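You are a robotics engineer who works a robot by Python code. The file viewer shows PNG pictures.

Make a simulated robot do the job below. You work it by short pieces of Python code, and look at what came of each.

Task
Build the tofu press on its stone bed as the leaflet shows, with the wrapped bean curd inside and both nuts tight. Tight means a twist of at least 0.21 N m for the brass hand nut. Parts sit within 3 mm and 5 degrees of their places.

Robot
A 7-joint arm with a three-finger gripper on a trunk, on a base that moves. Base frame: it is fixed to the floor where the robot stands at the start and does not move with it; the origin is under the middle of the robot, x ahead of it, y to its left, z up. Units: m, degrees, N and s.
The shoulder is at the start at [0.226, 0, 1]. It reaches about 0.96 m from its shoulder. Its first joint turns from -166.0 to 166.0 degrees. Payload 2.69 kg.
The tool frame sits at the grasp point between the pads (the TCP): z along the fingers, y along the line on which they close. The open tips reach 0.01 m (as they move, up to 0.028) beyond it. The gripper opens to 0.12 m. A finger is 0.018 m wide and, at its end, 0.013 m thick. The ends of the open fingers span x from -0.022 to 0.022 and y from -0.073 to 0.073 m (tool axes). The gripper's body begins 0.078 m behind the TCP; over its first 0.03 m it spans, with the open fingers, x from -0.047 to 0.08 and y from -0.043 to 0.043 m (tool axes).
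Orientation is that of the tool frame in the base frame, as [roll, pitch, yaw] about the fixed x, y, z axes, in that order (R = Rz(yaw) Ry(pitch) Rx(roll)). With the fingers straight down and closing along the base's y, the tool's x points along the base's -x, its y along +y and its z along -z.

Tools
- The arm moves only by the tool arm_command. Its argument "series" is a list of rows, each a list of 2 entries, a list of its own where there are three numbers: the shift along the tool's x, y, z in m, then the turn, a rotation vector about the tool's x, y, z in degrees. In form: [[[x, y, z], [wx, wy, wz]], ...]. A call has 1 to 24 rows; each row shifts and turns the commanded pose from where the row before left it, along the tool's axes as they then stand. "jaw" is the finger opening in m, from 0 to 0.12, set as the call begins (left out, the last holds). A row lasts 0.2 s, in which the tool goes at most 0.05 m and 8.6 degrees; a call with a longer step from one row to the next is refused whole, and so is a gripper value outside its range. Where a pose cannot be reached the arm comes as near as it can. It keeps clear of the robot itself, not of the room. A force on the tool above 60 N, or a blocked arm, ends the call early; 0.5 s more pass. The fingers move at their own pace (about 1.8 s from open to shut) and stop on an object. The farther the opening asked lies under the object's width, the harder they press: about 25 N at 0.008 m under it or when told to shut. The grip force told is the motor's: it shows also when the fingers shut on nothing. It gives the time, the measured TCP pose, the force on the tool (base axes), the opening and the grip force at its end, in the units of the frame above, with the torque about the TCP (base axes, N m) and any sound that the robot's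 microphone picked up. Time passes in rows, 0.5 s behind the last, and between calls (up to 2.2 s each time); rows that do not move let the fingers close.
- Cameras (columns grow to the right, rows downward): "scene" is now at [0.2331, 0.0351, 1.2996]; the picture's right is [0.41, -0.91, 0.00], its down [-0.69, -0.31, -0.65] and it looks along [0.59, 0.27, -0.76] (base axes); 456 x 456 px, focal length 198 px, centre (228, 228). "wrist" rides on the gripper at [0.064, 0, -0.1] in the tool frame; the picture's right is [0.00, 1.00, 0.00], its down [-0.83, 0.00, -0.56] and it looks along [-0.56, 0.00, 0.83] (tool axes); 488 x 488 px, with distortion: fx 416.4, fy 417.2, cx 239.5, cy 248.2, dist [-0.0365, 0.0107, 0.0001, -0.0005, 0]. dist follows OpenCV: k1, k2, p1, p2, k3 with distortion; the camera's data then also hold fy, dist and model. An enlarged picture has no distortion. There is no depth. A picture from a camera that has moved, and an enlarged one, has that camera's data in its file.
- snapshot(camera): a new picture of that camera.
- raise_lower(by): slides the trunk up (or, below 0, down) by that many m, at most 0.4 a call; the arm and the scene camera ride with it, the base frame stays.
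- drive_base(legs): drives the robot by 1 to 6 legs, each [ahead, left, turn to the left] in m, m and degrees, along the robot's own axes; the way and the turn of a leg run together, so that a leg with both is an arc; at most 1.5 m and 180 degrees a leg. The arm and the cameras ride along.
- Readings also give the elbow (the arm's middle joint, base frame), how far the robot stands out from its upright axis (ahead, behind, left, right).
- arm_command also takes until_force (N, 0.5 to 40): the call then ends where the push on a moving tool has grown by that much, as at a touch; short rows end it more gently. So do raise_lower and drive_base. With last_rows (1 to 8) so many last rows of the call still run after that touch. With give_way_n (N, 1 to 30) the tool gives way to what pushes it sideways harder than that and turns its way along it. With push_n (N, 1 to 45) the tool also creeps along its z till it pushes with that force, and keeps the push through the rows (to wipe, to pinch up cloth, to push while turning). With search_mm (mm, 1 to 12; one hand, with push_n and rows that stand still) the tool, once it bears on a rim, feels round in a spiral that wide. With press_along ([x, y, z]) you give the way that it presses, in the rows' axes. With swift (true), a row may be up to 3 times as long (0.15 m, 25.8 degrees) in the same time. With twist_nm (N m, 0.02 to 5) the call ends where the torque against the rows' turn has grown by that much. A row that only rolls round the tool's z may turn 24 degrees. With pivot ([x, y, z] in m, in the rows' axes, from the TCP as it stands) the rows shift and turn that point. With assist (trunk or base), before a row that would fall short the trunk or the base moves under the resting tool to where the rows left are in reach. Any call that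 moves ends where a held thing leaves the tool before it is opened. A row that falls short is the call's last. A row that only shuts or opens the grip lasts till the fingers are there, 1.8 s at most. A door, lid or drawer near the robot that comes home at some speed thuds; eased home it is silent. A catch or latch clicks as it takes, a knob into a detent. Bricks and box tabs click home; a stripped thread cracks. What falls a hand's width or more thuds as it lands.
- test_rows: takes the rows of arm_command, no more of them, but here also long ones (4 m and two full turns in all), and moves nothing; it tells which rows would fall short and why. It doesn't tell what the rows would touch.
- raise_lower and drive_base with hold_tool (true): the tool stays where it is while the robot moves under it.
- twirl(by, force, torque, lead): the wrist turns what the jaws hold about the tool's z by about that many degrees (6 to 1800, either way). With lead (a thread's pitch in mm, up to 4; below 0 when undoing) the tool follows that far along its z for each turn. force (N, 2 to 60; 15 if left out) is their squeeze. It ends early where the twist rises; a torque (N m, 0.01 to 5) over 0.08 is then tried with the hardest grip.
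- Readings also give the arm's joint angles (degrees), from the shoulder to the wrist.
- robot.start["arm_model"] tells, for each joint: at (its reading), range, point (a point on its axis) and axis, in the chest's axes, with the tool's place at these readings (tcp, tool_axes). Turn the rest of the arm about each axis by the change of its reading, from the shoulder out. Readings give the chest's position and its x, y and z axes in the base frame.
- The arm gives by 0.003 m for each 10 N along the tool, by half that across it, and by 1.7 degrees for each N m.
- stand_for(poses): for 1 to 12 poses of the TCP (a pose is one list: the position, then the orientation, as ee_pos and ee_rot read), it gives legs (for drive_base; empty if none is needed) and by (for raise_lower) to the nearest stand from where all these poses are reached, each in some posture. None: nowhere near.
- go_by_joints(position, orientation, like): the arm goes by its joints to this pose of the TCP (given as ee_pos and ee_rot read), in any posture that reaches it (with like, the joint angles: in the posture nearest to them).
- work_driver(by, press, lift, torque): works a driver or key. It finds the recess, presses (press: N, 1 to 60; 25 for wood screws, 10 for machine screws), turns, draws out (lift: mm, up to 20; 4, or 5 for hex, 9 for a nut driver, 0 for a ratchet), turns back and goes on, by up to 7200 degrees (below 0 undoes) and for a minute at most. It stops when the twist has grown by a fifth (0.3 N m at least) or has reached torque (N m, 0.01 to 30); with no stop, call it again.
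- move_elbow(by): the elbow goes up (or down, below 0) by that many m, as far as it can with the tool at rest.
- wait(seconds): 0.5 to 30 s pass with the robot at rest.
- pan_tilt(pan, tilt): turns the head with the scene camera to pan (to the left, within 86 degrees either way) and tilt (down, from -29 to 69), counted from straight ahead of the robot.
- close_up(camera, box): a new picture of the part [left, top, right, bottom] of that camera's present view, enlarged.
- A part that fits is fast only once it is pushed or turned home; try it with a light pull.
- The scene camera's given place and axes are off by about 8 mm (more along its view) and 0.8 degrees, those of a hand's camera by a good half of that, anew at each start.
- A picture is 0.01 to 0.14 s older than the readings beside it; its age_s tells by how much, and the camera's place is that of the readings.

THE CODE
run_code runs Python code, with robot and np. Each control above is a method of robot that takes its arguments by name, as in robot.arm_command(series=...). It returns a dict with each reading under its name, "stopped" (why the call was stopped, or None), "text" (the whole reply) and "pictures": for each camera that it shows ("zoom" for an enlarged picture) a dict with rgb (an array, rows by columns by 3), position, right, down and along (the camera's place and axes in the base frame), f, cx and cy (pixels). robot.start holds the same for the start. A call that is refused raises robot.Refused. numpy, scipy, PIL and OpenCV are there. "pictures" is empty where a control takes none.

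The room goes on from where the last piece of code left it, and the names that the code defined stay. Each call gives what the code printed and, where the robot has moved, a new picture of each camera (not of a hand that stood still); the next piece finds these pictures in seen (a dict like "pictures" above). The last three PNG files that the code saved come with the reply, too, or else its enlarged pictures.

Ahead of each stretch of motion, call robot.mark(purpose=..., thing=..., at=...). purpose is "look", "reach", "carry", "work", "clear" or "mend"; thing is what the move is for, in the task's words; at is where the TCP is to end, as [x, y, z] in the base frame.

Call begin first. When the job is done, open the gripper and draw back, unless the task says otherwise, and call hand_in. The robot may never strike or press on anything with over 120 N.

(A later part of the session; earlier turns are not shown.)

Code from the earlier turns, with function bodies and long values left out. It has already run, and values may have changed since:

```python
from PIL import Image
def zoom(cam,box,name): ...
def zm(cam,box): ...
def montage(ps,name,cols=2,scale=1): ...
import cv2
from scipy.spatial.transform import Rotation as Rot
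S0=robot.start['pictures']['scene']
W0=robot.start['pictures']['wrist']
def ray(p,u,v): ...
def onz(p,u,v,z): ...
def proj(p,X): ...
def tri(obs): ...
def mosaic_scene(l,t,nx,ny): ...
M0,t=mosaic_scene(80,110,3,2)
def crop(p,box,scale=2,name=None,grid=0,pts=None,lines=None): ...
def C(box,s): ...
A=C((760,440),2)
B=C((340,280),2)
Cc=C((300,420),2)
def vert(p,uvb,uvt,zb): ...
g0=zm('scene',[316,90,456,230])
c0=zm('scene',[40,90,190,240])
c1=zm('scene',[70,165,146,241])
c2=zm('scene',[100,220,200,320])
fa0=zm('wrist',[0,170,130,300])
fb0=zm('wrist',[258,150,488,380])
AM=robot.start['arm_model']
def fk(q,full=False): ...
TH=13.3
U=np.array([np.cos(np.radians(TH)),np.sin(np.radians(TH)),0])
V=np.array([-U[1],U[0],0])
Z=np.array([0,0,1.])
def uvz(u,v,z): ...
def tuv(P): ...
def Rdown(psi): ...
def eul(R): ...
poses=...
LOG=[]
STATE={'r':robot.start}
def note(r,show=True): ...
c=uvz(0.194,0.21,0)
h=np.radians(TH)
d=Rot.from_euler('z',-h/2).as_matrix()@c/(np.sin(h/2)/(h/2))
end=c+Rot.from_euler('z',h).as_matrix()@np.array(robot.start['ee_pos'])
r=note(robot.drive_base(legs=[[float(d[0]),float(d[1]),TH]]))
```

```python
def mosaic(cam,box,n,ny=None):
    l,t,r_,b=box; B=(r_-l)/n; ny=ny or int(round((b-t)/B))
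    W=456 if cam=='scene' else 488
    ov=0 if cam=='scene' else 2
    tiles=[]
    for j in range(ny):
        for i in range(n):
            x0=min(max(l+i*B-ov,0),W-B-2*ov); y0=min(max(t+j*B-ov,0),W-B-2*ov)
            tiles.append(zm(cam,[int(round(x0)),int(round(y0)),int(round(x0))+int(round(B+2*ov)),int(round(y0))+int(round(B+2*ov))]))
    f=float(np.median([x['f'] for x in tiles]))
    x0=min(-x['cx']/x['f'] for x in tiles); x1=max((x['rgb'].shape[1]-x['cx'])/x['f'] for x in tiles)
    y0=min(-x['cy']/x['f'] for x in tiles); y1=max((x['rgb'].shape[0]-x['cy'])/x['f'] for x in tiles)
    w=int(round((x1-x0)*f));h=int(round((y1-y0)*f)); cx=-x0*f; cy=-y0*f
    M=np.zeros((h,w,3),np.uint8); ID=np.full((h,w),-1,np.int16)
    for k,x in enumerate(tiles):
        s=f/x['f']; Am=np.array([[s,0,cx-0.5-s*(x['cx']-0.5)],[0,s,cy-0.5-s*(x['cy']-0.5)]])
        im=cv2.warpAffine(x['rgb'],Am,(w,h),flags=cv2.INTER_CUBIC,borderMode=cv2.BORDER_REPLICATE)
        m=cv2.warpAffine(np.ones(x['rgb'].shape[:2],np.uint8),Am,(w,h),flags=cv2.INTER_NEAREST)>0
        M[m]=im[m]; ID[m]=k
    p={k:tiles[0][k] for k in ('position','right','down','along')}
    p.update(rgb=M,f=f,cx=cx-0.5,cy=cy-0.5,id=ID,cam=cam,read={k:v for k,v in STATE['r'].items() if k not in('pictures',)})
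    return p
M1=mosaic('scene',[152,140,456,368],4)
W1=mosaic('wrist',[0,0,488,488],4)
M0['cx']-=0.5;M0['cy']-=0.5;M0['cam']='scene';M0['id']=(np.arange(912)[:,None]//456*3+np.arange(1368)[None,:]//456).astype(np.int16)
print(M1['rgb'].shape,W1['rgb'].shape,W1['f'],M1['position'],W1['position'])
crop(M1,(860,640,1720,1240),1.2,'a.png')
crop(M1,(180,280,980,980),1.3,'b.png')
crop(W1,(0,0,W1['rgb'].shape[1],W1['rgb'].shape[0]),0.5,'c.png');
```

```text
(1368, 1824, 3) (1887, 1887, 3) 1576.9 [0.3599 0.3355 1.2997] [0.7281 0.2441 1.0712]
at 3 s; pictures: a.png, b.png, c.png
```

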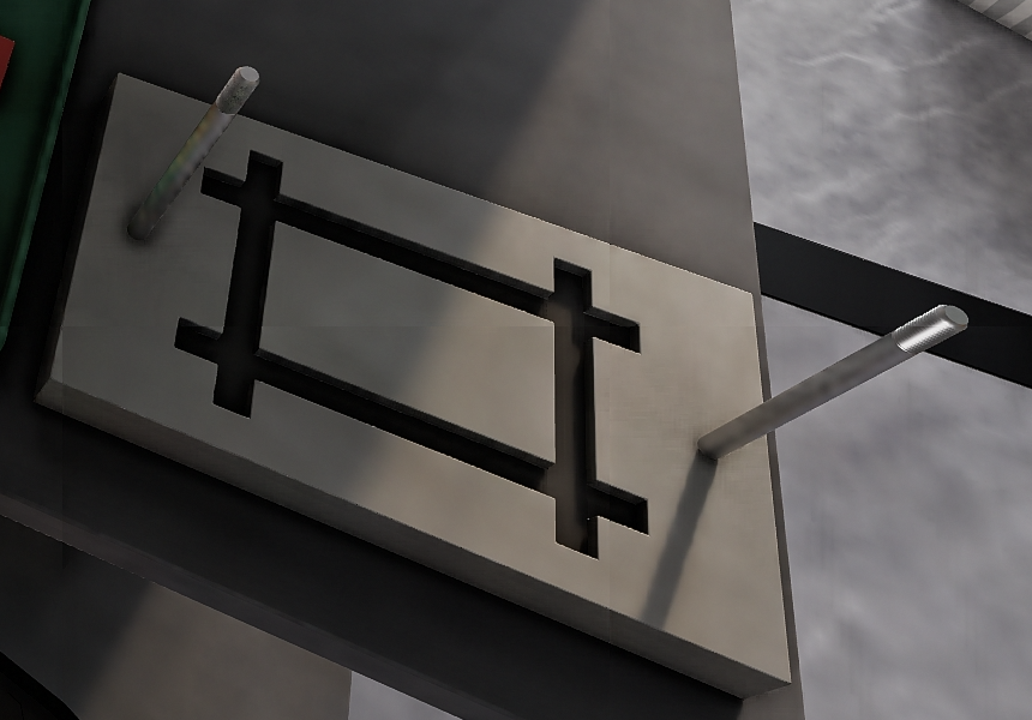

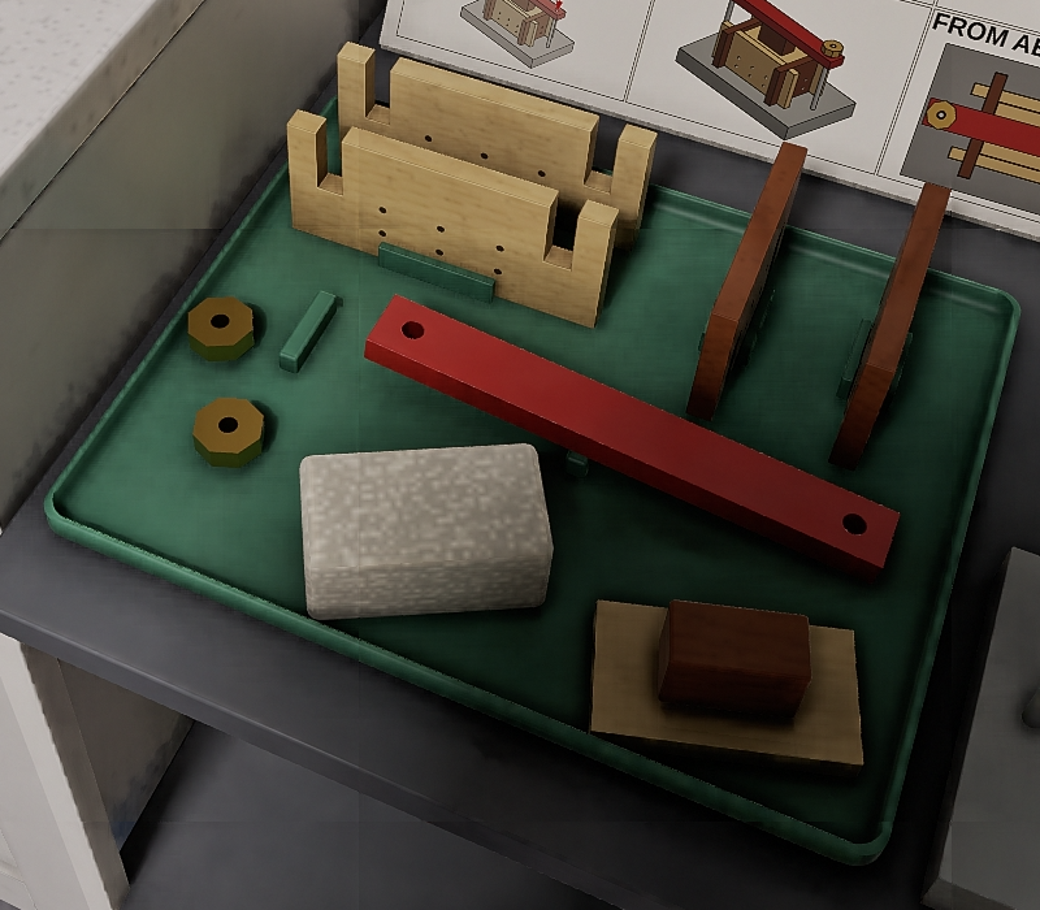

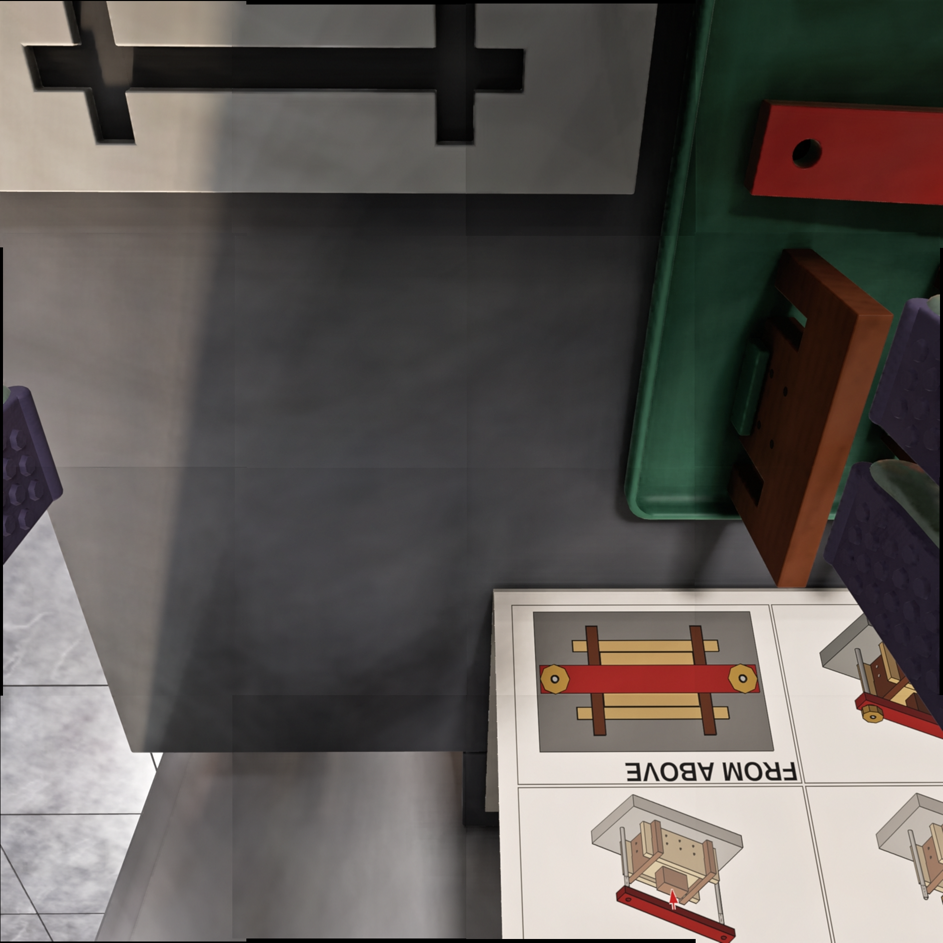

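```python
from scipy.optimize import least_squares
TM=np.stack([U,V,Z],1)  # table->base
P={};PR={}
def par(n,v,s): P[n]=float(v);PR[n]=(float(v),float(s))
def pose_par(n,vals,sig):
    for k,v,s in zip(('u','v','z','ra','rb','yaw'),vals,sig): par(n+'.'+k,v,s)
def opose(n,P):
    R=Rot.from_euler('xyz',[P[n+'.ra'],P[n+'.rb'],P[n+'.yaw']],degrees=True).as_matrix()
    z=P[n+'.z']+(P['tray'] if n in ONTRAY else 0)
    return TM@R,TM@np.array([P[n+'.u'],P[n+'.v'],z])
ONTRAY={'w1','w2','e1','e2','curd','lid','bar','n1','n2'}
for c,sp,sr in (('scene',0.008,0.8),('wrist',0.0045,0.45)):
    for i in range(3): par(f'{c}.t{i}',0,sp); par(f'{c}.r{i}',0,sr)
    par(c+'.f',0,0.003)
VIEWS={}
def addview(n,p,sp=0.0008,sr=0.08):
    VIEWS[n]=p
    for i in range(3): par(f'{n}.t{i}',0,sp); par(f'{n}.r{i}',0,sr)
def cam(n,P=P):
    p=VIEWS[n]; c=p['cam']
    if 'R0' not in p:
        R=np.stack([p['right'],p['down'],p['along']],1); u_,_,vt=np.linalg.svd(R); p['R0']=u_@vt
    R=p['R0']
    t=np.array([P[f'{c}.t{i}']+P[f'{n}.t{i}'] for i in range(3)]); w=np.array([P[f'{c}.r{i}']+P[f'{n}.r{i}'] for i in range(3)])
    R2=R@cv2.Rodrigues(np.radians(w))[0]
    return dict(rgb=p['rgb'],id=p.get('id'),position=np.array(p['position'])+R@t,right=R2[:,0],down=R2[:,1],along=R2[:,2],f=p['f']*(1+P[c+'.f']),cx=p['cx'],cy=p['cy'])
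addview('M0',M0,0.0012,0.12);addview('M1',M1,0.0012,0.12);addview('W1',W1)
pose_par('bed',[0.77,0.017,0.769,0,0,0],[1,1,1,0.01,0.01,10])
par('tray',0.748,1)
for n,v in dict(ga=0.0357,gb=0.0573,gw=0.0064,gl=0.080,gs=0.0584,ba=0.075,bb=0.12,bh=0.024,rb=0.101,rh=0.117,wl=0.0785,wh=0.067,wt=0.005,sw=0.0065,sd=0.033,el=0.057,ca=0.027,cb=0.048,ch=0.04,la=0.029,lb=0.05,lh=0.012,ka=0.013,kb=0.025,kh=0.042,ra=0.013,rl=0.114,rt=0.014,nh=0.011,nr=0.016).items(): par(n,v,0.02)
for n,v in dict(w1=(0.91,0.41,0),w2=(0.97,0.41,0),e1=(0.93,0.21,0),e2=(0.93,0.275,0),curd=(0.76,0.345,28),lid=(0.745,0.227,17),n1=(0.777,0.46,0),n2=(0.825,0.49,0)).items():
    pose_par(n,[v[0],v[1],0,0,0,v[2]],[1,1,1e-5,0.01,0.01,30])
pose_par('bar',[0.84,0.3,0.008,4,0,-3],[1,1,1,10,3,30])
def ev(e,P): return np.array(eval(e,{'np':np},P),float)
_cc={}
def loc(e,P):
    if e not in _cc: _cc[e]=compile(e,'e','eval')
    return np.array(eval(_cc[e],{'np':np},P),float)
OBS=[]  # view,obj,expr,uv,sigma
def ob(view,obj,T,lst,s=1.2):
    for e,x,y in lst: OBS.append((view,obj,e,np.array(T(x,y)),s))
A1=C((860,640),1.2);B1=C((180,280),1.3);D1=C((0,0),0.5)
ob('M0','bed',A,[('-ga-gw,gl,0',195,413),('-ga+gw,gl,0',203,383),('-ga-gw,-gl,0',716,487),('-ga+gw,-gl,0',718,457),('ga-gw,gl,0',242,258),('ga+gw,gl,0',249,232),('ga-gw,-gl,0',734,324),('ga+gw,-gl,0',736,297),('-gs,gb+gw,0',234,459),('-gs,gb-gw,0',277,463),('gs,gb+gw,0',306,207),('gs,gb-gw,0',345,211),('-gs,-gb+gw,0',612,515),('-gs,-gb-gw,0',657,519),('gs,-gb+gw,0',649,252),('gs,-gb-gw,0',689,256),('-ba,bb,0',41,469),('-ba,bb,-bh',47,521),('-ba,-bb,0',846,591),('-ba,-bb,-bh',833,641),('ba,-bb,0',866,248),('0,rb,rh',144,10),('0,-rb,rh',865,97)])
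ob('M1','bed',A1,[('-ga-gw,gl,0',174,347),('-ga+gw,gl,0',179,317),('-ga-gw,-gl,0',649,535),('-ga+gw,-gl,0',648,501),('ga-gw,gl,0',200,193),('ga+gw,gl,0',205,167),('ga-gw,-gl,0',641,353),('ga+gw,-gl,0',639,323),('-gs,gb+gw,0',213,403),('-gs,gb-gw,0',250,418),('gs,gb+gw,0',250,149),('gs,gb-gw,0',282,161),('-gs,-gb+gw,0',556,542),('-gs,-gb-gw,0',599,559),('gs,-gb+gw,0',554,257),('gs,-gb-gw,0',591,270),('-ba,bb,0',50,378),('ba,bb,0',118,72),('-ba,-bb,0',791,682),('ba,-bb,0',752,293),('0,rb,rh',248,74),('0,-rb,rh',956,315)])
ob('W1','bed',D1,[('ga-gw,-gl,0',22,44),('ga+gw,-gl,0',35,90),('ga-gw,gl,0',525,49),('ga+gw,gl,0',523,93),('gs,-gb-gw,0',97,143),('gs,-gb+gw,0',136,144),('gs,gb-gw,0',436,145),('gs,gb+gw,0',475,145),('ba,bb,0',634,193)],2.5)
ob('M0','w1',B,[('-wt,wl,0',131,303),('-wt,wl,wh',73,150),('wt,wl,wh',88,130),('-wt,-wl,0',520,351),('-wt,-wl,wh',487,197),('wt,-wl,wh',497,177),('-wt,gb-sw,wh',145,157),('-wt,-gb+sw,wh',410,189),('wt,-gb+sw,wh',421,169)])
ob('M1','w1',B1,[('-wt,wl,0',293,227),('-wt,wl,wh',287,123),('wt,wl,wh',298,110),('-wt,-wl,0',594,327),('-wt,-wl,wh',611,225),('wt,-wl,wh',618,209),('-wt,gb-sw,wh',341,140),('-wt,-gb+sw,wh',551,206),('wt,-gb+sw,wh',558,190),('-wt,-gb+sw,sd',544,261),('-wt,-gb-sw,sd',571,270)])
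ob('M0','w2',B,[('-wt,wl,wh',141,68),('wt,wl,wh',154,51),('-wt,-wl,0',570,266),('-wt,-wl,wh',541,112),('wt,-wl,wh',549,95),('wt,-gb+sw,wh',477,87)])
ob('M1','w2',B1,[('-wt,wl,wh',337,55),('wt,wl,wh',347,42),('-wt,-wl,wh',651,146),('wt,-wl,wh',657,131),('wt,-gb+sw,wh',599,115),('wt,gb-sw,wh',399,57)])
ob('M0','e2',B,[('-el,wt,0',631,415),('-el,wt,wh',604,263),('-el,-wt,wh',634,266),('el,wt,wh',704,84),('el,-wt,wh',731,86)])
ob('M0','e1',B,[('-el,wt,0',803,443),('-el,-wt,0',833,446),('-el,wt,wh',783,287),('-el,-wt,wh',817,290),('el,wt,wh',871,102),('el,-wt,wh',899,104)])
ob('M1','e2',B1,[('-el,wt,0',687,412),('-el,wt,wh',711,314),('-el,-wt,wh',738,322),('el,wt,wh',784,142),('el,-wt,wh',807,149)])
ob('M1','e1',B1,[('-el,wt,0',830,460),('-el,wt,wh',865,364),('-el,-wt,wh',893,373),('el,wt,wh',925,182),('el,-wt,wh',951,189)])
ob('W1','e1',D1,[('-el,-wt,wh',858,316),('-el,wt,wh',893,315),('-el,-wt,0',785,250),('-el,wt,0',813,249)],3)
ob('M0','bar',Cc,[('0,rb,rt',342,81),('0,-rb,rt',895,206),('-ra,rl,rt',281,97),('ra,rl,rt',320,48),('-ra,-rl,rt',930,245),('ra,-rl,rt',952,188),('-ra,-rl,0',928,271),('-ra,rl,0',289,128)])
ob('M1','bar',B1,[('0,rb,rt',413,329),('0,-rb,rt',854,523),('-ra,rl,rt',365,339),('ra,rl,rt',396,294),('-ra,-rl,rt',884,568),('ra,-rl,rt',900,513),('-ra,rl,0',364,358)])
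ob('W1','bar',D1,[('0,-rb,rt',807,153),('ra,-rl,rt',753,194),('-ra,-rl,rt',772,103)],3)
ob('M0','lid',Cc,[('-la,lb,lh',573,456),('-la,-lb,lh',894,430),('la,-lb,lh',890,310),('la,lb,lh',585,330),('-la,-lb,0',897,456),('-ka,-kb,lh',816,401),('-ka,-kb,kh',809,333),('ka,-kb,kh',804,275),('ka,kb,kh',642,286),('-ka,kb,kh',638,345),('-ka,kb,lh',654,412)])
ob('M1','lid',B1,[('-la,lb,lh',590,731),('-la,-lb,lh',863,765),('la,-lb,lh',854,630),('la,lb,lh',597,600),('ka,-kb,kh',809,615),('ka,kb,kh',669,599)])
ob('M0','curd',Cc,[('-ca,cb,ch',195,328),('-ca,-cb,ch',511,268),('ca,-cb,ch',487,162),('ca,cb,ch',186,219),('-ca,-cb,0',531,354)],3)
ob('M1','curd',B1,[('-ca,cb,ch',303,572),('-ca,-cb,ch',555,558),('ca,-cb,ch',536,442),('ca,cb,ch',299,456),('-ca,-cb,0',546,607),('-ca,cb,0',307,621)],3)
ob('M0','n1',Cc,[('0,0,nh',116,228)]);ob('M0','n2',Cc,[('0,0,nh',105,123)])
ob('M1','n1',B1,[('0,0,nh',228,425)]);ob('M1','n2',B1,[('0,0,nh',220,321)])
EOBS=[] # view,obj,exprA,exprB,pts,sigma
def resid(P,views=None,objs=None,detail=False):
    cs={};os_={};out=[];lab=[]
    for v,o,e,uv,s in OBS:
        if (views and v not in views) or (objs and o not in objs): continue
        if v not in cs: cs[v]=cam(v,P)
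        if o not in os_: os_[o]=opose(o,P)
        R,t=os_[o]; out.append((proj(cs[v],R@loc(e,P)+t)[0]-uv)/s); lab.append((v,o,e,s))
    for v,o,ea,eb,pts,s in EOBS:
        if (views and v not in views) or (objs and o not in objs): continue
        if v not in cs: cs[v]=cam(v,P)
        if o not in os_: os_[o]=opose(o,P)
        R,t=os_[o]; q=proj(cs[v],np.array([R@loc(ea,P)+t,R@loc(eb,P)+t])); d=q[1]-q[0]; n=np.array([-d[1],d[0]])/np.hypot(*d)
        out.append((pts-q[0])@n/s); lab.append((v,o,ea+' > '+eb,s))
    if detail: return list(zip(lab,out))
    return np.concatenate(out)
def solve(names=None,views=None,objs=None):
    names=names or list(P); names=[n for n in names if n in PR]
    mu=np.array([PR[n][0] for n in names]);sg=np.array([PR[n][1] for n in names])
    sc=np.array([min(PR[n][1],0.1 if (n.split('.')[-1] in('ra','rb','yaw','r0','r1','r2') and '.' in n) else 0.001) for n in names])
    x0=np.array([P[n] for n in names])
    def f(x):
        Q=dict(P);xx=x0+x*sc;Q.update(zip(names,xx)); r=resid(Q,views,objs)
        r=np.sign(r)*np.sqrt(8*(np.sqrt(1+r*r/4)-1))
        return np.concatenate([r,(xx-mu)/sg])
    x=np.zeros(len(names))
    for it in range(12):
        r0=f(x);J=np.stack([(f(x+1e-3*e)-r0)/1e-3 for e in np.eye(len(x))],1)
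        dx=-np.linalg.lstsq(J,r0,rcond=None)[0]; a=1
        while (f(x+a*dx)**2).sum()>(r0**2).sum() and a>0.01: a/=2
        x=x+a*dx
        if np.abs(a*dx).max()<0.02: break
    P.update(zip(names,x0+x*sc)); cov=np.linalg.inv(J.T@J)
    SD.update(zip(names,np.sqrt(np.diag(cov))*sc)); print('it',it,'rms',np.sqrt(np.mean(f(x)**2)))
SD={}
def show(*pre):
    for p in pre: print(p,' '.join(f"{n.split('.')[-1]}={P[n]:.4f}({SD.get(n,0):.4f})" for n in PR if (n.startswith(p+'.') if p else '.' not in n)))
solve()
show('','scene','wrist','M0','M1','W1','bed','w1','w2','e1','e2','curd','lid','bar','n1','n2')
print([(l,r*l[3]) for l,r in resid(P,detail=True) if np.abs(r).max()>2])
```

```text
it 9 rms 0.3850731207810757
 tray=0.7593(0.0045) ga=0.0359(0.0003) gb=0.0579(0.0003) gw=0.0066(0.0001) gl=0.0808(0.0005) gs=0.0588(0.0004) ba=0.0745(0.0005) bb=0.1214(0.0007) bh=0.0245(0.0009) rb=0.1018(0.0006) rh=0.1189(0.0008) wl=0.0794(0.0005) wh=0.0680(0.0005) wt=0.0056(0.0001) sw=0.0067(0.0003) sd=0.0325(0.0009) el=0.0576(0.0005) ca=0.0274(0.0008) cb=0.0489(0.0006) ch=0.0396(0.0017) la=0.0286(0.0003) lb=0.0506(0.0004) lh=0.0107(0.0009) ka=0.0135(0.0004) kb=0.0260(0.0003) kh=0.0418(0.0009) ra=0.0149(0.0003) rl=0.1175(0.0007) rt=0.0134(0.0008) nh=0.0155(0.0020) nr=0.0160(0.0200)
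scene t0=0.0075(0.0039) r0=-0.0900(0.1515) t1=-0.0002(0.0041) r1=-0.5327(0.1941) t2=-0.0198(0.0042) r2=-0.0588(0.2180) f=0.0002(0.0022)
wrist t0=0.0030(0.0040) r0=0.0658(0.3142) t1=-0.0016(0.0040) r1=0.2299(0.2739) t2=0.0047(0.0041) r2=0.1443(0.2501) f=0.0004(0.0030)
M0 t0=-0.0005(0.0012) r0=0.0112(0.0964) t1=-0.0000(0.0011) r1=0.0098(0.0968) t2=-0.0002(0.0011) r2=0.0031(0.0891)
M1 t0=0.0007(0.0011) r0=-0.0132(0.0965) t1=-0.0000(0.0011) r1=-0.0218(0.0975) t2=-0.0003(0.0011) r2=-0.0044(0.0890)
W1 t0=0.0001(0.0008) r0=0.0021(0.0793) t1=-0.0001(0.0008) r1=0.0073(0.0792) t2=0.0001(0.0008) r2=0.0046(0.0791)
bed u=0.7624(0.0044) v=0.0150(0.0042) z=0.7776(0.0044) ra=-0.0005(0.0100) rb=-0.0000(0.0100) yaw=0.0192(0.2658)
w1 u=0.8985(0.0048) v=0.4124(0.0045) z=-0.0000(0.0000) ra=-0.0001(0.0100) rb=0.0001(0.0100) yaw=0.1246(0.3448)
w2 u=0.9536(0.0051) v=0.4126(0.0046) z=0.0000(0.0000) ra=0.0002(0.0100) rb=0.0001(0.0100) yaw=0.3648(0.3955)
e1 u=0.9199(0.0048) v=0.2081(0.0044) z=-0.0000(0.0000) ra=-0.0001(0.0100) rb=-0.0004(0.0100) yaw=0.0482(0.3465)
e2 u=0.9199(0.0048) v=0.2728(0.0044) z=0.0000(0.0000) ra=0.0001(0.0100) rb=0.0001(0.0100) yaw=0.0981(0.3634)
curd u=0.7425(0.0044) v=0.3565(0.0042) z=0.0000(0.0000) ra=0.0000(0.0100) rb=-0.0000(0.0100) yaw=28.6277(0.6910)
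lid u=0.7350(0.0043) v=0.2253(0.0040) z=-0.0000(0.0000) ra=0.0001(0.0100) rb=0.0001(0.0100) yaw=17.0189(0.3553)
bar u=0.8264(0.0045) v=0.2989(0.0042) z=0.0107(0.0010) ra=5.3711(0.3313) rb=0.1324(1.4563) yaw=-1.4501(0.3944)
n1 u=0.7597(0.0047) v=0.4561(0.0045) z=-0.0000(0.0000) ra=0.0000(0.0100) rb=-0.0000(0.0100) yaw=-0.0000(30.0000)
n2 u=0.8111(0.0049) v=0.4876(0.0047) z=0.0000(0.0000) ra=0.0000(0.0100) rb=-0.0000(0.0100) yaw=0.0000(30.0000)
[(('M0', 'e2', '-el,wt,0', 1.2), array([1.0598, 2.4302]))]
at 3 s; pictures: none, as the robot has not moved
```

```python
crop(M1,(0,0,600,800),1.2,'a.png');crop(M0,(0,0,600,800),1.2,'b.png')
S1=seen['scene']
print(tuv(tri([(S0,157.5,96.5),(S1,248,116)])[0]),tuv(tri([(S0,245.7,102),(S1,367,136)])[0]))
print(tuv(tri([(S0,76,157),(S1,153,184)])[0]))
g1=zm('scene',[330,110,456,236]); Image.fromarray(g1['rgb']).resize((912,912)).save('c.png')
```

```text
[1.258  0.5325 0.9855] [1.2275 0.0969 0.9978]
[0.8101 0.6889 0.9011]
at 3 s; pictures: a.png, b.png, c.png
```

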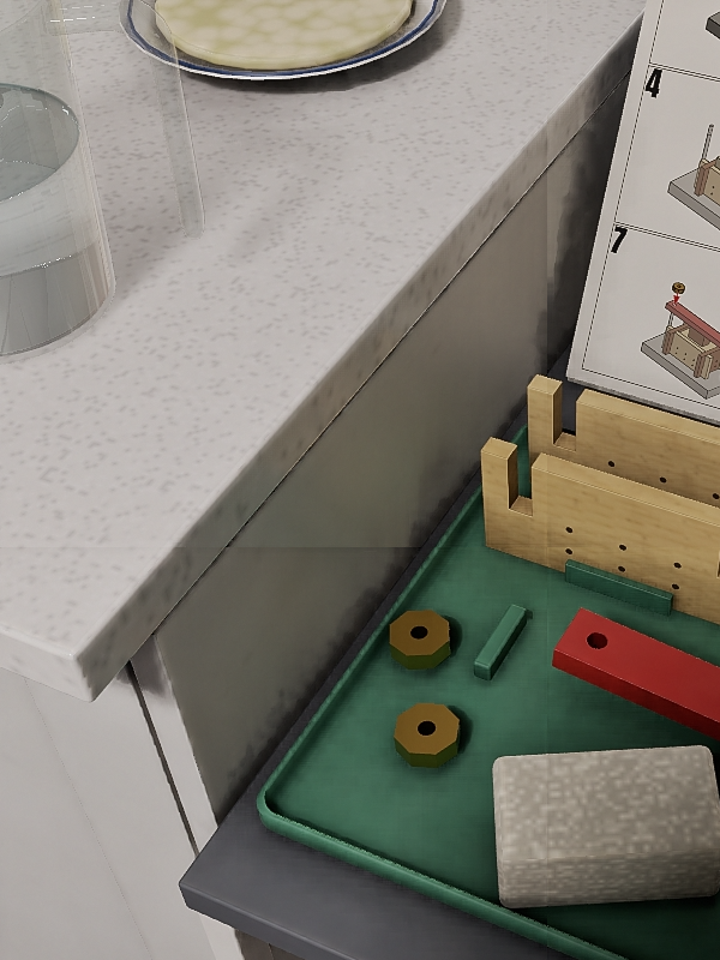

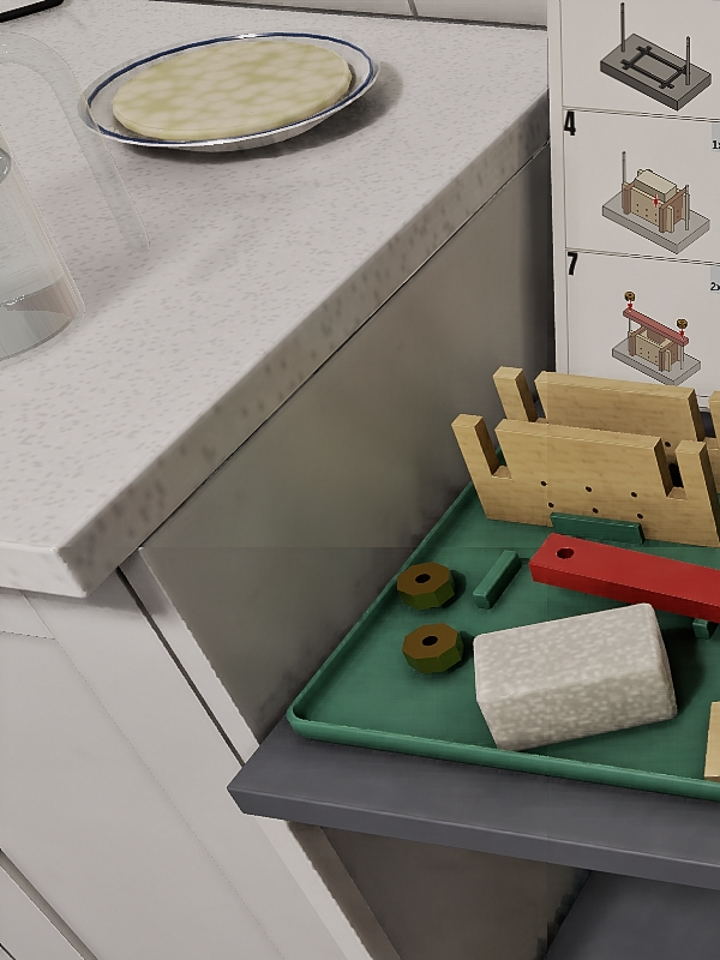

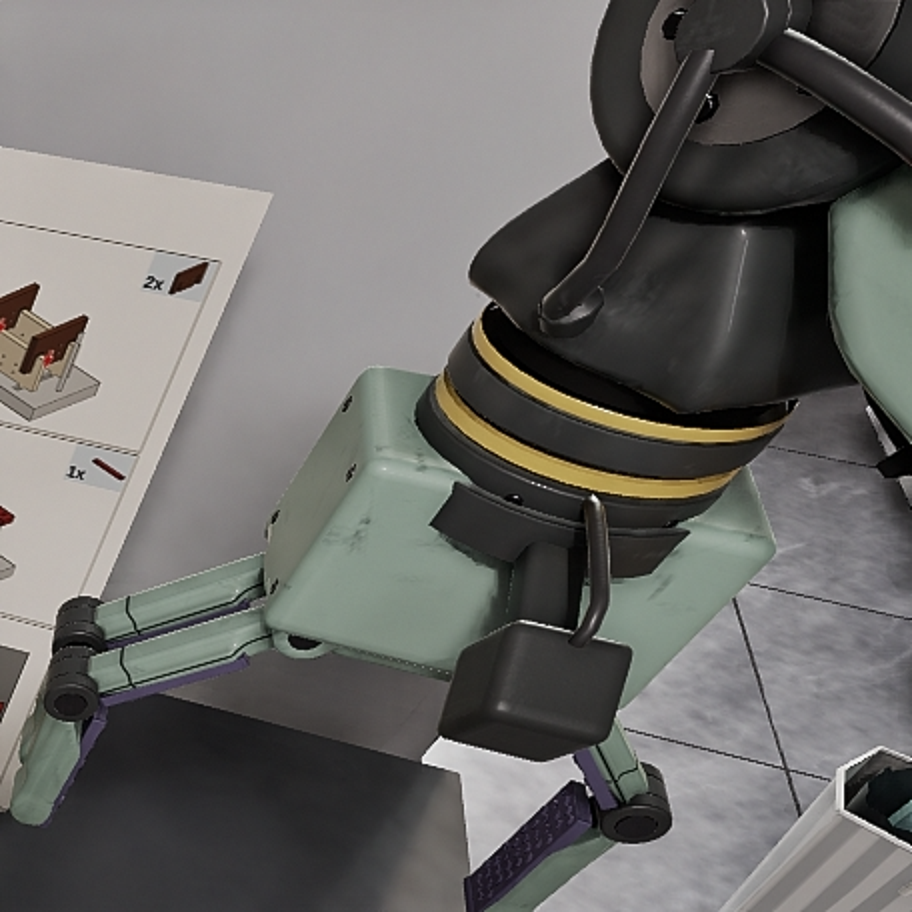

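```python
T_=C((0,0),1.2);c0_,c1_=cam('M0'),cam('M1')
for n,a,b in [('counter top',(57,548),(77,657)),('counter bottom',(86,596),(92,701)),('jug handle',(148,246),(200,235)),('table FL',(227,786),(179,881))]:
    X,e=tri([(c0_,*T_(*a)),(c1_,*T_(*b))]);print(n,tuv(X),e)
print('counter edge far',tuv(onz(c1_,*T_(640,15),0.916)))
print('leaflet foot',tuv(onz(c1_,*T_(567,380),0.757)),tuv(onz(cam('W1'),*D1(494,589),0.757)))
def cur():
    r=STATE['r']; return np.array(r['ee_pos']),Rot.from_euler('xyz',r['ee_rot'],degrees=True).as_matrix()
def rows_from(poses,start=None):
    p,R=start or cur(); rows=[]
    for p2,R2 in poses:
        rows.append([[float(x) for x in R.T@(p2-p)],[float(x) for x in Rot.from_matrix(R.T@R2).as_rotvec(degrees=True)]]); p,R=p2,R2
    return rows
def path(wps,R1=None,vmax=0.04,wmax=8.0,blend=0.04,rot_span=(0,1),start=None,n=None):
    """smooth path through corner points (base frame), eased at both ends"""
    p0,R0=start or cur(); R1=R0 if R1 is None else R1
    pts=[p0]+[np.array(w,float) for w in wps]; dense=[pts[0]]
    for i in range(1,len(pts)-1):
        a,b,c=pts[i-1],pts[i],pts[i+1]; la,lc=np.linalg.norm(a-b),np.linalg.norm(c-b)
        s=b+(a-b)/la*min(blend,la*0.5); e=b+(c-b)/lc*min(blend,lc*0.5)
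        for t in np.linspace(0,1,15): dense.append((1-t)**2*s+2*t*(1-t)*b+t*t*e)
    dense.append(pts[-1]); dense=np.array(dense)
    s=np.r_[0,np.cumsum(np.linalg.norm(np.diff(dense,axis=0),axis=1))]; L=s[-1]
    w=Rot.from_matrix(R1@R0.T).as_rotvec(); ang=np.degrees(np.linalg.norm(w))
    def prof(n):
        k=np.arange(n); v=np.minimum(1,np.minimum((k+1)/3.,(n-k)/3.)); return np.cumsum(v)/v.sum()
    N=n or 1
    while True:
        f=prof(N); g=np.clip((np.arange(1,N+1)/N-rot_span[0])/(rot_span[1]-rot_span[0]),0,1) if rot_span!=(0,1) else f
        if np.diff(np.r_[0,f]).max()*L<=vmax and np.diff(np.r_[0,g]).max()*ang<=wmax: break
        N+=1
    return [(np.array([np.interp(a*L,s,dense[:,k]) for k in range(3)]),Rot.from_rotvec(w*b).as_matrix()@R0) for a,b in zip(f,g)]
def go(poses,**kw):
    rows=rows_from(poses); assert len(rows)<=24,len(rows)
    return note(robot.arm_command(series=rows,**kw))
def mark(p,t,at): robot.mark(purpose=p,thing=t,at=[round(float(x),4) for x in at])
ps=path([uvz(0.9536,0.39,0.95),uvz(0.9536,0.405,0.895)],Rdown(TH-90))
print(len(ps),robot.test_rows(series=rows_from(ps+[(uvz(0.9536,0.41,0.82),Rdown(TH-90))]))['text'])
```

```text
counter top [0.6477 0.53   0.9134] [0.00016588899655933077, 0.0001658889965593476]
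counter bottom [0.6487 0.533  0.8843] [6.406645167705324e-05, 6.406645167691707e-05]
jug handle [0.8532 0.6062 0.9469] [0.0010488632702925827, 0.0010488632702924648]
table FL [0.6509 0.5267 0.7523] [3.6105908595894324e-05, 3.610590859611358e-05]
counter edge far [1.1827 0.5291 0.916 ]
leaflet foot [1.0396 0.5102 0.757 ] [1.0415 0.0935 0.757 ]
14 every row is in reach
at 3 s; pictures: scene, wrist
```

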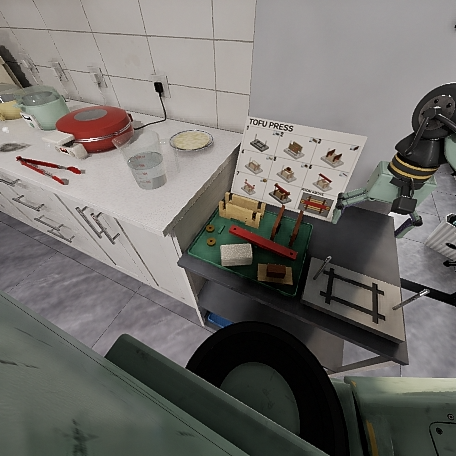

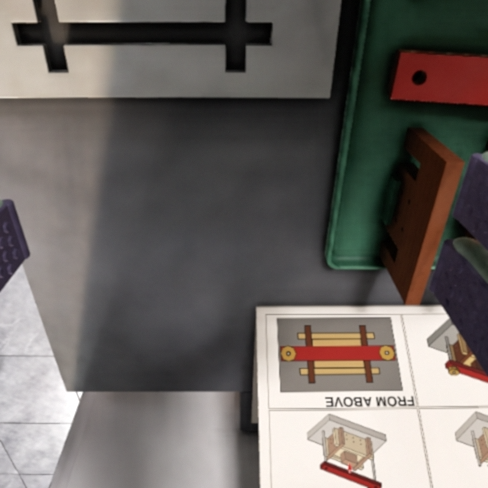

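```python
mark('reach','first long wall',uvz(0.8985,0.412,0.83))
r=go(path([uvz(0.8985,0.395,0.95),uvz(0.8985,0.412,0.895)],Rdown(TH-90),blend=0.08),jaw=0.036)
W2=mosaic('wrist',[0,0,488,488],4);addview('W2',W2)
def box_edges(a,b,z0,z1):
    E=[]
    for z in (z0,z1):
        for s in '-+': E+= [(f'{s}{a},-{b},{z}',f'{s}{a},{b},{z}'),(f'-{a},{s}{b},{z}',f'{a},{s}{b},{z}')]
    for s in '-+':
        for t in '-+': E.append((f'{s}{a},{t}{b},{z0}',f'{s}{a},{t}{b},{z1}'))
    return E
MOD={}
wallE=box_edges('wt','wl','0','wh')+[(f'-wt,{s}gb{t}sw,wh',f'wt,{s}gb{t}sw,wh') for s in '-+' for t in '-+']
MOD['w1']=MOD['w2']=wallE; MOD['e1']=MOD['e2']=box_edges('el','wt','0','wh')
MOD['curd']=box_edges('ca','cb','0','ch');MOD['lid']=box_edges('la','lb','0','lh')+box_edges('ka','kb','lh','kh');MOD['bar']=box_edges('ra','rl','0','rt')
bedE=box_edges('ba','bb','-bh','0')
for s in '-+':
    for t in '-+':
        bedE+=[(f'{s}ga{t}gw,-gb+gw,0',f'{s}ga{t}gw,gb-gw,0'),(f'-ga+gw,{s}gb{t}gw,0',f'ga-gw,{s}gb{t}gw,0'),(f'{s}ga-gw,{t}gl,0',f'{s}ga+gw,{t}gl,0'),(f'{t}gs,{s}gb-gw,0',f'{t}gs,{s}gb+gw,0')]
        for q in '-+': bedE+=[(f'{s}ga{t}gw,{q}(gb+gw),0',f'{s}ga{t}gw,{q}gl,0'),(f'{q}(ga+gw),{s}gb{t}gw,0',f'{q}gs,{s}gb{t}gw,0')]
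MOD['bed']=bedE
def nutE(z): return [(f'nr*np.cos({k}*np.pi/4+np.pi/8),nr*np.sin({k}*np.pi/4+np.pi/8),{z}',f'nr*np.cos({k+1}*np.pi/4+np.pi/8),nr*np.sin({k+1}*np.pi/4+np.pi/8),{z}') for k in range(8)]
MOD['n1']=MOD['n2']=nutE('nh')
def wp(o,e): R,t=opose(o,P); return R@loc(e,P)+t
def overlay(v,objs,box=None,scale=0.5,name='a.png',gamma=1):
    c=cam(v); L=[]
    if gamma!=1: c['rgb']=(255*(c['rgb']/255.)**gamma).astype(np.uint8)
    for o in objs:
        for a,b in MOD[o]:
            A_,B_=wp(o,a),wp(o,b)
            if min((A_-c['position'])@c['along'],(B_-c['position'])@c['along'])>0.02: L.append((A_,B_))
    box=box or (0,0,c['rgb'].shape[1],c['rgb'].shape[0])
    return crop(c,box,scale,name,lines=L)
overlay('W2',list(MOD),scale=0.6);overlay('W2',[],scale=0.6,name='b.png');
```

```text
t 5.9 uvz [0.8975 0.4114 0.8956] rot [-179.8, -0.1, 103.3] F [0.7, -0.6, -0.3] T [0.03, 0.01, 0.03] gap 0.0355 0.0 stop None
  q [26.9, 108.5, -87.3, 95.7, -71.2, 90.7, -20.5] elbow [0.6995, 0.2545, 1.1127] chest [0.2639, 0.2768, 0.9999] [0.1403, 0.2453, 13.4]
at 6 s; pictures: scene, wrist, a.png, b.png
```

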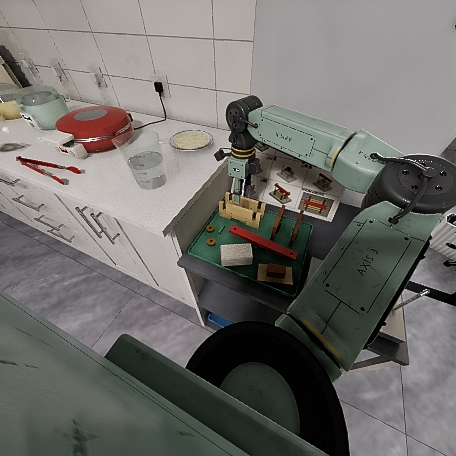

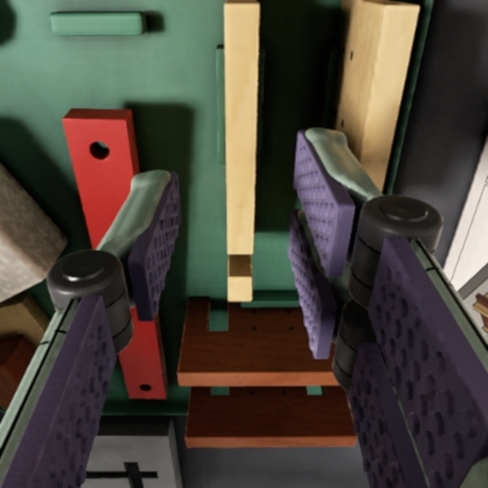

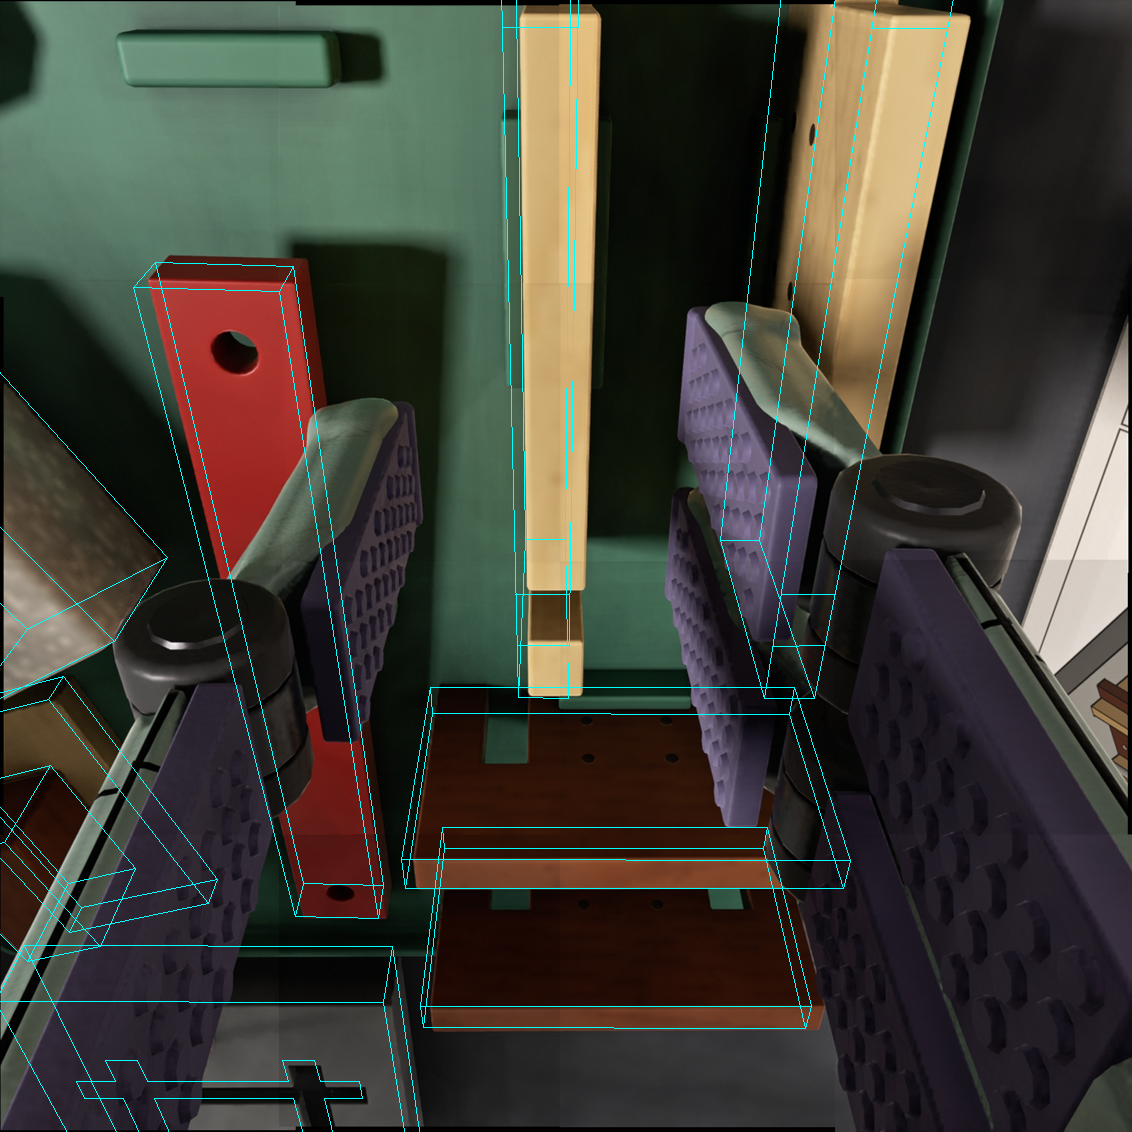

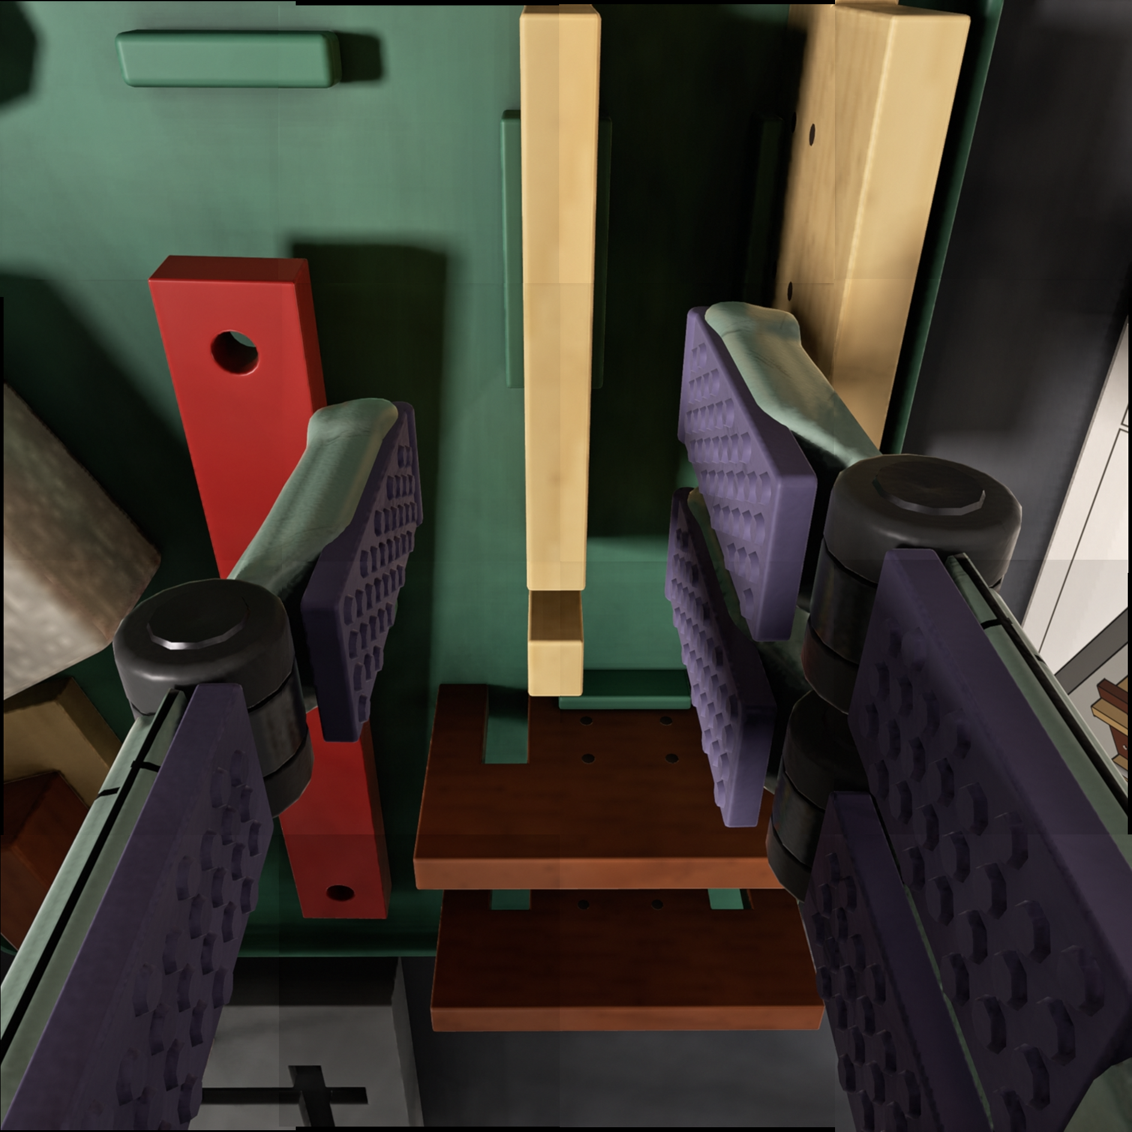

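```python
def mount(p,rd):
    Rt=Rot.from_euler('xyz',rd['ee_rot'],degrees=True).as_matrix(); R=np.stack([p['right'],p['down'],p['along']],1)
    return Rt.T@(np.array(p['position'])-rd['ee_pos']),Rt.T@R
ms=[mount(W0,robot.start),mount(W1,W1['read']),mount(W2,W2['read'])]
for m in ms: print(m[0],eul(m[1]))
MT=np.mean([m[0] for m in ms],0);MR=Rot.from_matrix([m[1] for m in ms]).mean().as_matrix()
def toolpose(n,P=P):
    p=VIEWS[n]; cam(n,P) if 'R0' not in p else None; R=p['R0']
    t=np.array([P[f'{n}.t{i}'] for i in range(3)]); w=np.array([P[f'{n}.r{i}'] for i in range(3)])
    Rt=R@cv2.Rodrigues(np.radians(w))[0]@MR.T
    return Rt,np.array(p['position'])+R@t-Rt@MT
_opose0=opose
def opose(n,P):
    if '@' in n:
        o,v=n.split('@'); Rt,t=toolpose(v,P)
        if o=='tool': return Rt,t
        R=HELD0[o]@Rot.from_euler('xyz',[P[o+'.ra'],P[o+'.rb'],P[o+'.yaw']],degrees=True).as_matrix()
        return Rt@R,t+Rt@HELD0[o]@np.array([P[o+'.u'],P[o+'.v'],P[o+'.z']])
    return _opose0(n,P)
HELD0={}
par('tip36',0.027,0.002);par('g36',0.01775,0.0005);par('fw',0.009,0.0005);par('fo',0.013,0.0005)
D=C((0,0),0.6)
ob('W2','tool@W2',D,[('fw,-g36,tip36',414,403),('-fw,-g36,tip36',423,521),('fo+fw,g36,tip36',688,310),('fo-fw,g36,tip36',678,439),('-fo+fw,g36,tip36',673,490),('-fo-fw,g36,tip36',665,586)],5)
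ob('W2','w1',D,[('-wt,gb-sw,wh',520,13),('wt,gb-sw,wh',601,13),('-wt,-gb+sw,wh',527,590),('wt,-gb+sw,wh',586,590),('-wt,-gb-sw,wh',528,640),('wt,-gb-sw,wh',583,640),('-wt,-wl,wh',528,696),('wt,-wl,wh',582,696)],2)
ob('W2','w2',D,[('-wt,gb-sw,wh',890,14),('wt,gb-sw,wh',971,15)],2)
ob('W2','bar',D,[('-ra,rl,rt',149,280),('ra,rl,rt',296,282),('-ra,rl,0',169,255),('ra,rl,0',308,258),('0,rb,rt',235,353),('0,-rb,rt',341,893),('-ra,-rl,rt',303,918),('ra,-rl,rt',387,919)],2)
ob('W2','e2',D,[('-el,wt,wh',414,858),('-el,-wt,wh',417,889),('-el,wt,0',439,685)],2)
ob('W2','e1',D,[('-el,wt,wh',430,1008),('-el,-wt,wh',433,1031),('el,wt,wh',824,1007),('el,-wt,wh',819,1030)],2)
ob('W2','bed',D,[('ga-gw,gl,0',288,1065),('ga+gw,gl,0',321,1065),('gs,gb+gw,0',365,1087),('gs,gb-gw,0',368,1103),('ba,bb,0',391,1005)],2)
solve()
show('','scene','wrist','W1','W2','bed','w1','w2','e1','e2','curd','lid','bar','n1','n2')
print([(l,r*l[3]) for l,r in resid(P,detail=True) if np.abs(r).max()>2])
```

```text
[ 0.0633 -0.0003 -0.0997] [-33.6996  -0.0442  89.7815]
[ 0.065  -0.0014 -0.0994] [-33.8534   0.0579  89.7377]
[ 0.0637 -0.0006 -0.0982] [-33.785    0.0023  89.7311]
it 6 rms 0.42190153855488555
 tray=0.7572(0.0023) ga=0.0361(0.0002) gb=0.0580(0.0002) gw=0.0066(0.0001) gl=0.0810(0.0003) gs=0.0589(0.0002) ba=0.0748(0.0003) bb=0.1217(0.0004) bh=0.0245(0.0009) rb=0.1021(0.0003) rh=0.1192(0.0006) wl=0.0799(0.0003) wh=0.0682(0.0004) wt=0.0059(0.0001) sw=0.0065(0.0001) sd=0.0332(0.0008) el=0.0577(0.0002) ca=0.0275(0.0008) cb=0.0491(0.0006) ch=0.0398(0.0017) la=0.0287(0.0003) lb=0.0508(0.0003) lh=0.0108(0.0009) ka=0.0135(0.0004) kb=0.0261(0.0003) kh=0.0420(0.0008) ra=0.0150(0.0001) rl=0.1180(0.0004) rt=0.0137(0.0005) nh=0.0154(0.0020) nr=0.0160(0.0200) tip36=0.0267(0.0018) g36=0.0180(0.0003) fw=0.0089(0.0002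) fo=0.0128(0.0003)
scene t0=0.0093(0.0021) r0=-0.1006(0.1360) t1=0.0006(0.0022) r1=-0.5848(0.1456) t2=-0.0200(0.0032) r2=-0.0885(0.1520) f=-0.0001(0.0021)
wrist t0=0.0007(0.0004) r0=0.3690(0.1228) t1=-0.0001(0.0010) r1=0.3113(0.1474) t2=0.0070(0.0022) r2=0.2027(0.1590) f=0.0012(0.0026)
W1 t0=0.0003(0.0008) r0=-0.0051(0.0774) t1=-0.0000(0.0007) r1=0.0204(0.0749) t2=-0.0001(0.0007) r2=-0.0068(0.0695)
W2 t0=0.0002(0.0007) r0=0.0184(0.0770) t1=0.0000(0.0007) r1=0.0019(0.0745) t2=0.0003(0.0007) r2=0.0100(0.0694)
bed u=0.7633(0.0012) v=0.0133(0.0011) z=0.7756(0.0023) ra=-0.0005(0.0100) rb=0.0001(0.0100) yaw=0.0566(0.1700)
w1 u=0.8996(0.0008) v=0.4121(0.0010) z=0.0000(0.0000) ra=-0.0008(0.0100) rb=0.0000(0.0100) yaw=-0.0299(0.1773)
w2 u=0.9546(0.0008) v=0.4122(0.0010) z=0.0000(0.0000) ra=0.0001(0.0100) rb=0.0000(0.0100) yaw=0.3708(0.2896)
e1 u=0.9213(0.0008) v=0.2071(0.0008) z=-0.0000(0.0000) ra=-0.0001(0.0100) rb=-0.0003(0.0100) yaw=0.1896(0.2556)
e2 u=0.9213(0.0007) v=0.2721(0.0008) z=-0.0000(0.0000) ra=0.0000(0.0100) rb=0.0000(0.0100) yaw=0.1104(0.2867)
curd u=0.7432(0.0015) v=0.3559(0.0012) z=0.0000(0.0000) ra=0.0000(0.0100) rb=-0.0000(0.0100) yaw=28.6710(0.6602)
lid u=0.7357(0.0011) v=0.2242(0.0009) z=-0.0000(0.0000) ra=0.0001(0.0100) rb=0.0001(0.0100) yaw=17.0675(0.2913)
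bar u=0.8276(0.0008) v=0.2983(0.0008) z=0.0100(0.0005) ra=5.3368(0.1156) rb=0.7288(0.6143) yaw=-1.4230(0.1759)
n1 u=0.7604(0.0018) v=0.4559(0.0017) z=-0.0000(0.0000) ra=0.0000(0.0100) rb=-0.0000(0.0100) yaw=0.0000(30.0000)
n2 u=0.8120(0.0020) v=0.4876(0.0018) z=0.0000(0.0000) ra=0.0000(0.0100) rb=-0.0000(0.0100) yaw=0.0000(30.0000)
[]
at 6 s; pictures: none, as the robot has not moved
```

```python
for p in (M1,seen['scene']): print(p['position'],p['right'],p['down'],p['along'])
def fkpose(rd,chest=None,Rc=None):
    T=fk(rd['joint angles']); Rc=np.array(rd['chest axes']).T if Rc is None else Rc; c=np.array(rd['chest position']) if chest is None else chest
    return Rc@T[:3,3]+c,Rc@T[:3,:3]
for p,rd in ((W0,robot.start),(W1,W1['read']),(W2,W2['read'])):
    t,R=fkpose(rd); Rc=np.stack([p['right'],p['down'],p['along']],1)
    print(t-rd['ee_pos'],R.T@(p['position']-t),eul(R.T@Rc))
print(robot.start['text'])
print({k:v for k,v in r['pictures'].items() if k=='x'},r['pictures'].keys())
print(seen['wrist']['position'],W2['position'])
```

```text
[0.3599 0.3355 1.2997] [ 0.6138 -0.7895  0.0002] [-0.5986 -0.4655 -0.6519] [ 0.5148  0.4    -0.7583]
[0.3602 0.3357 1.2989] [ 0.6139 -0.7894  0.    ] [-0.5986 -0.4655 -0.6519] [ 0.5146  0.4002 -0.7583]
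[ 0.001  -0.0001 -0.0001] [ 0.0646 -0.0002 -0.0997] [-33.82    -0.0391  89.7597]
[-0.0002  0.0006  0.0017] [ 0.065  -0.0021 -0.0976] [-33.8723   0.0753  89.6948]
[0.0001 0.0007 0.0005] [ 0.063  -0.0008 -0.0977] [-33.7545  -0.0868  89.6768]
clock: 0.0
ee_pos: [0.6339, -0.1375, 0.9727]
ee_rot: [180.0, 0.1, -180.0]
force: [0.0, -0.1, -0.5]
wrist_torque: [-0.02, 0.02, -0.03]
finger_gap: 0.1201
grip_force: 0.0
joint angles: [75.0, 103.4, -67.7, 108.4, -69.5, 106.1, -141.0]
elbow: [0.347, -0.3296, 1.0969]
trunk travel left (down, up): [-0.577, 0.036]
robot x, y, heading: [0.0012, 0.0015, 0.2]
stands out: [0.685, 0.306, 0.306, 0.397]
chest position: [0.1266, -0.0005, 1.0]
chest axes: [[1.0, 0.0, 0.0], [0.0, 1.0, 0.0], [0.0, 0.0, 1.0]]
head pan, tilt: [24.5, 49.3]
{} dict_keys([])
[0.7639 0.6686 0.9939] [0.7639 0.6686 0.9939]
at 6 s; pictures: none, as the robot has not moved
```

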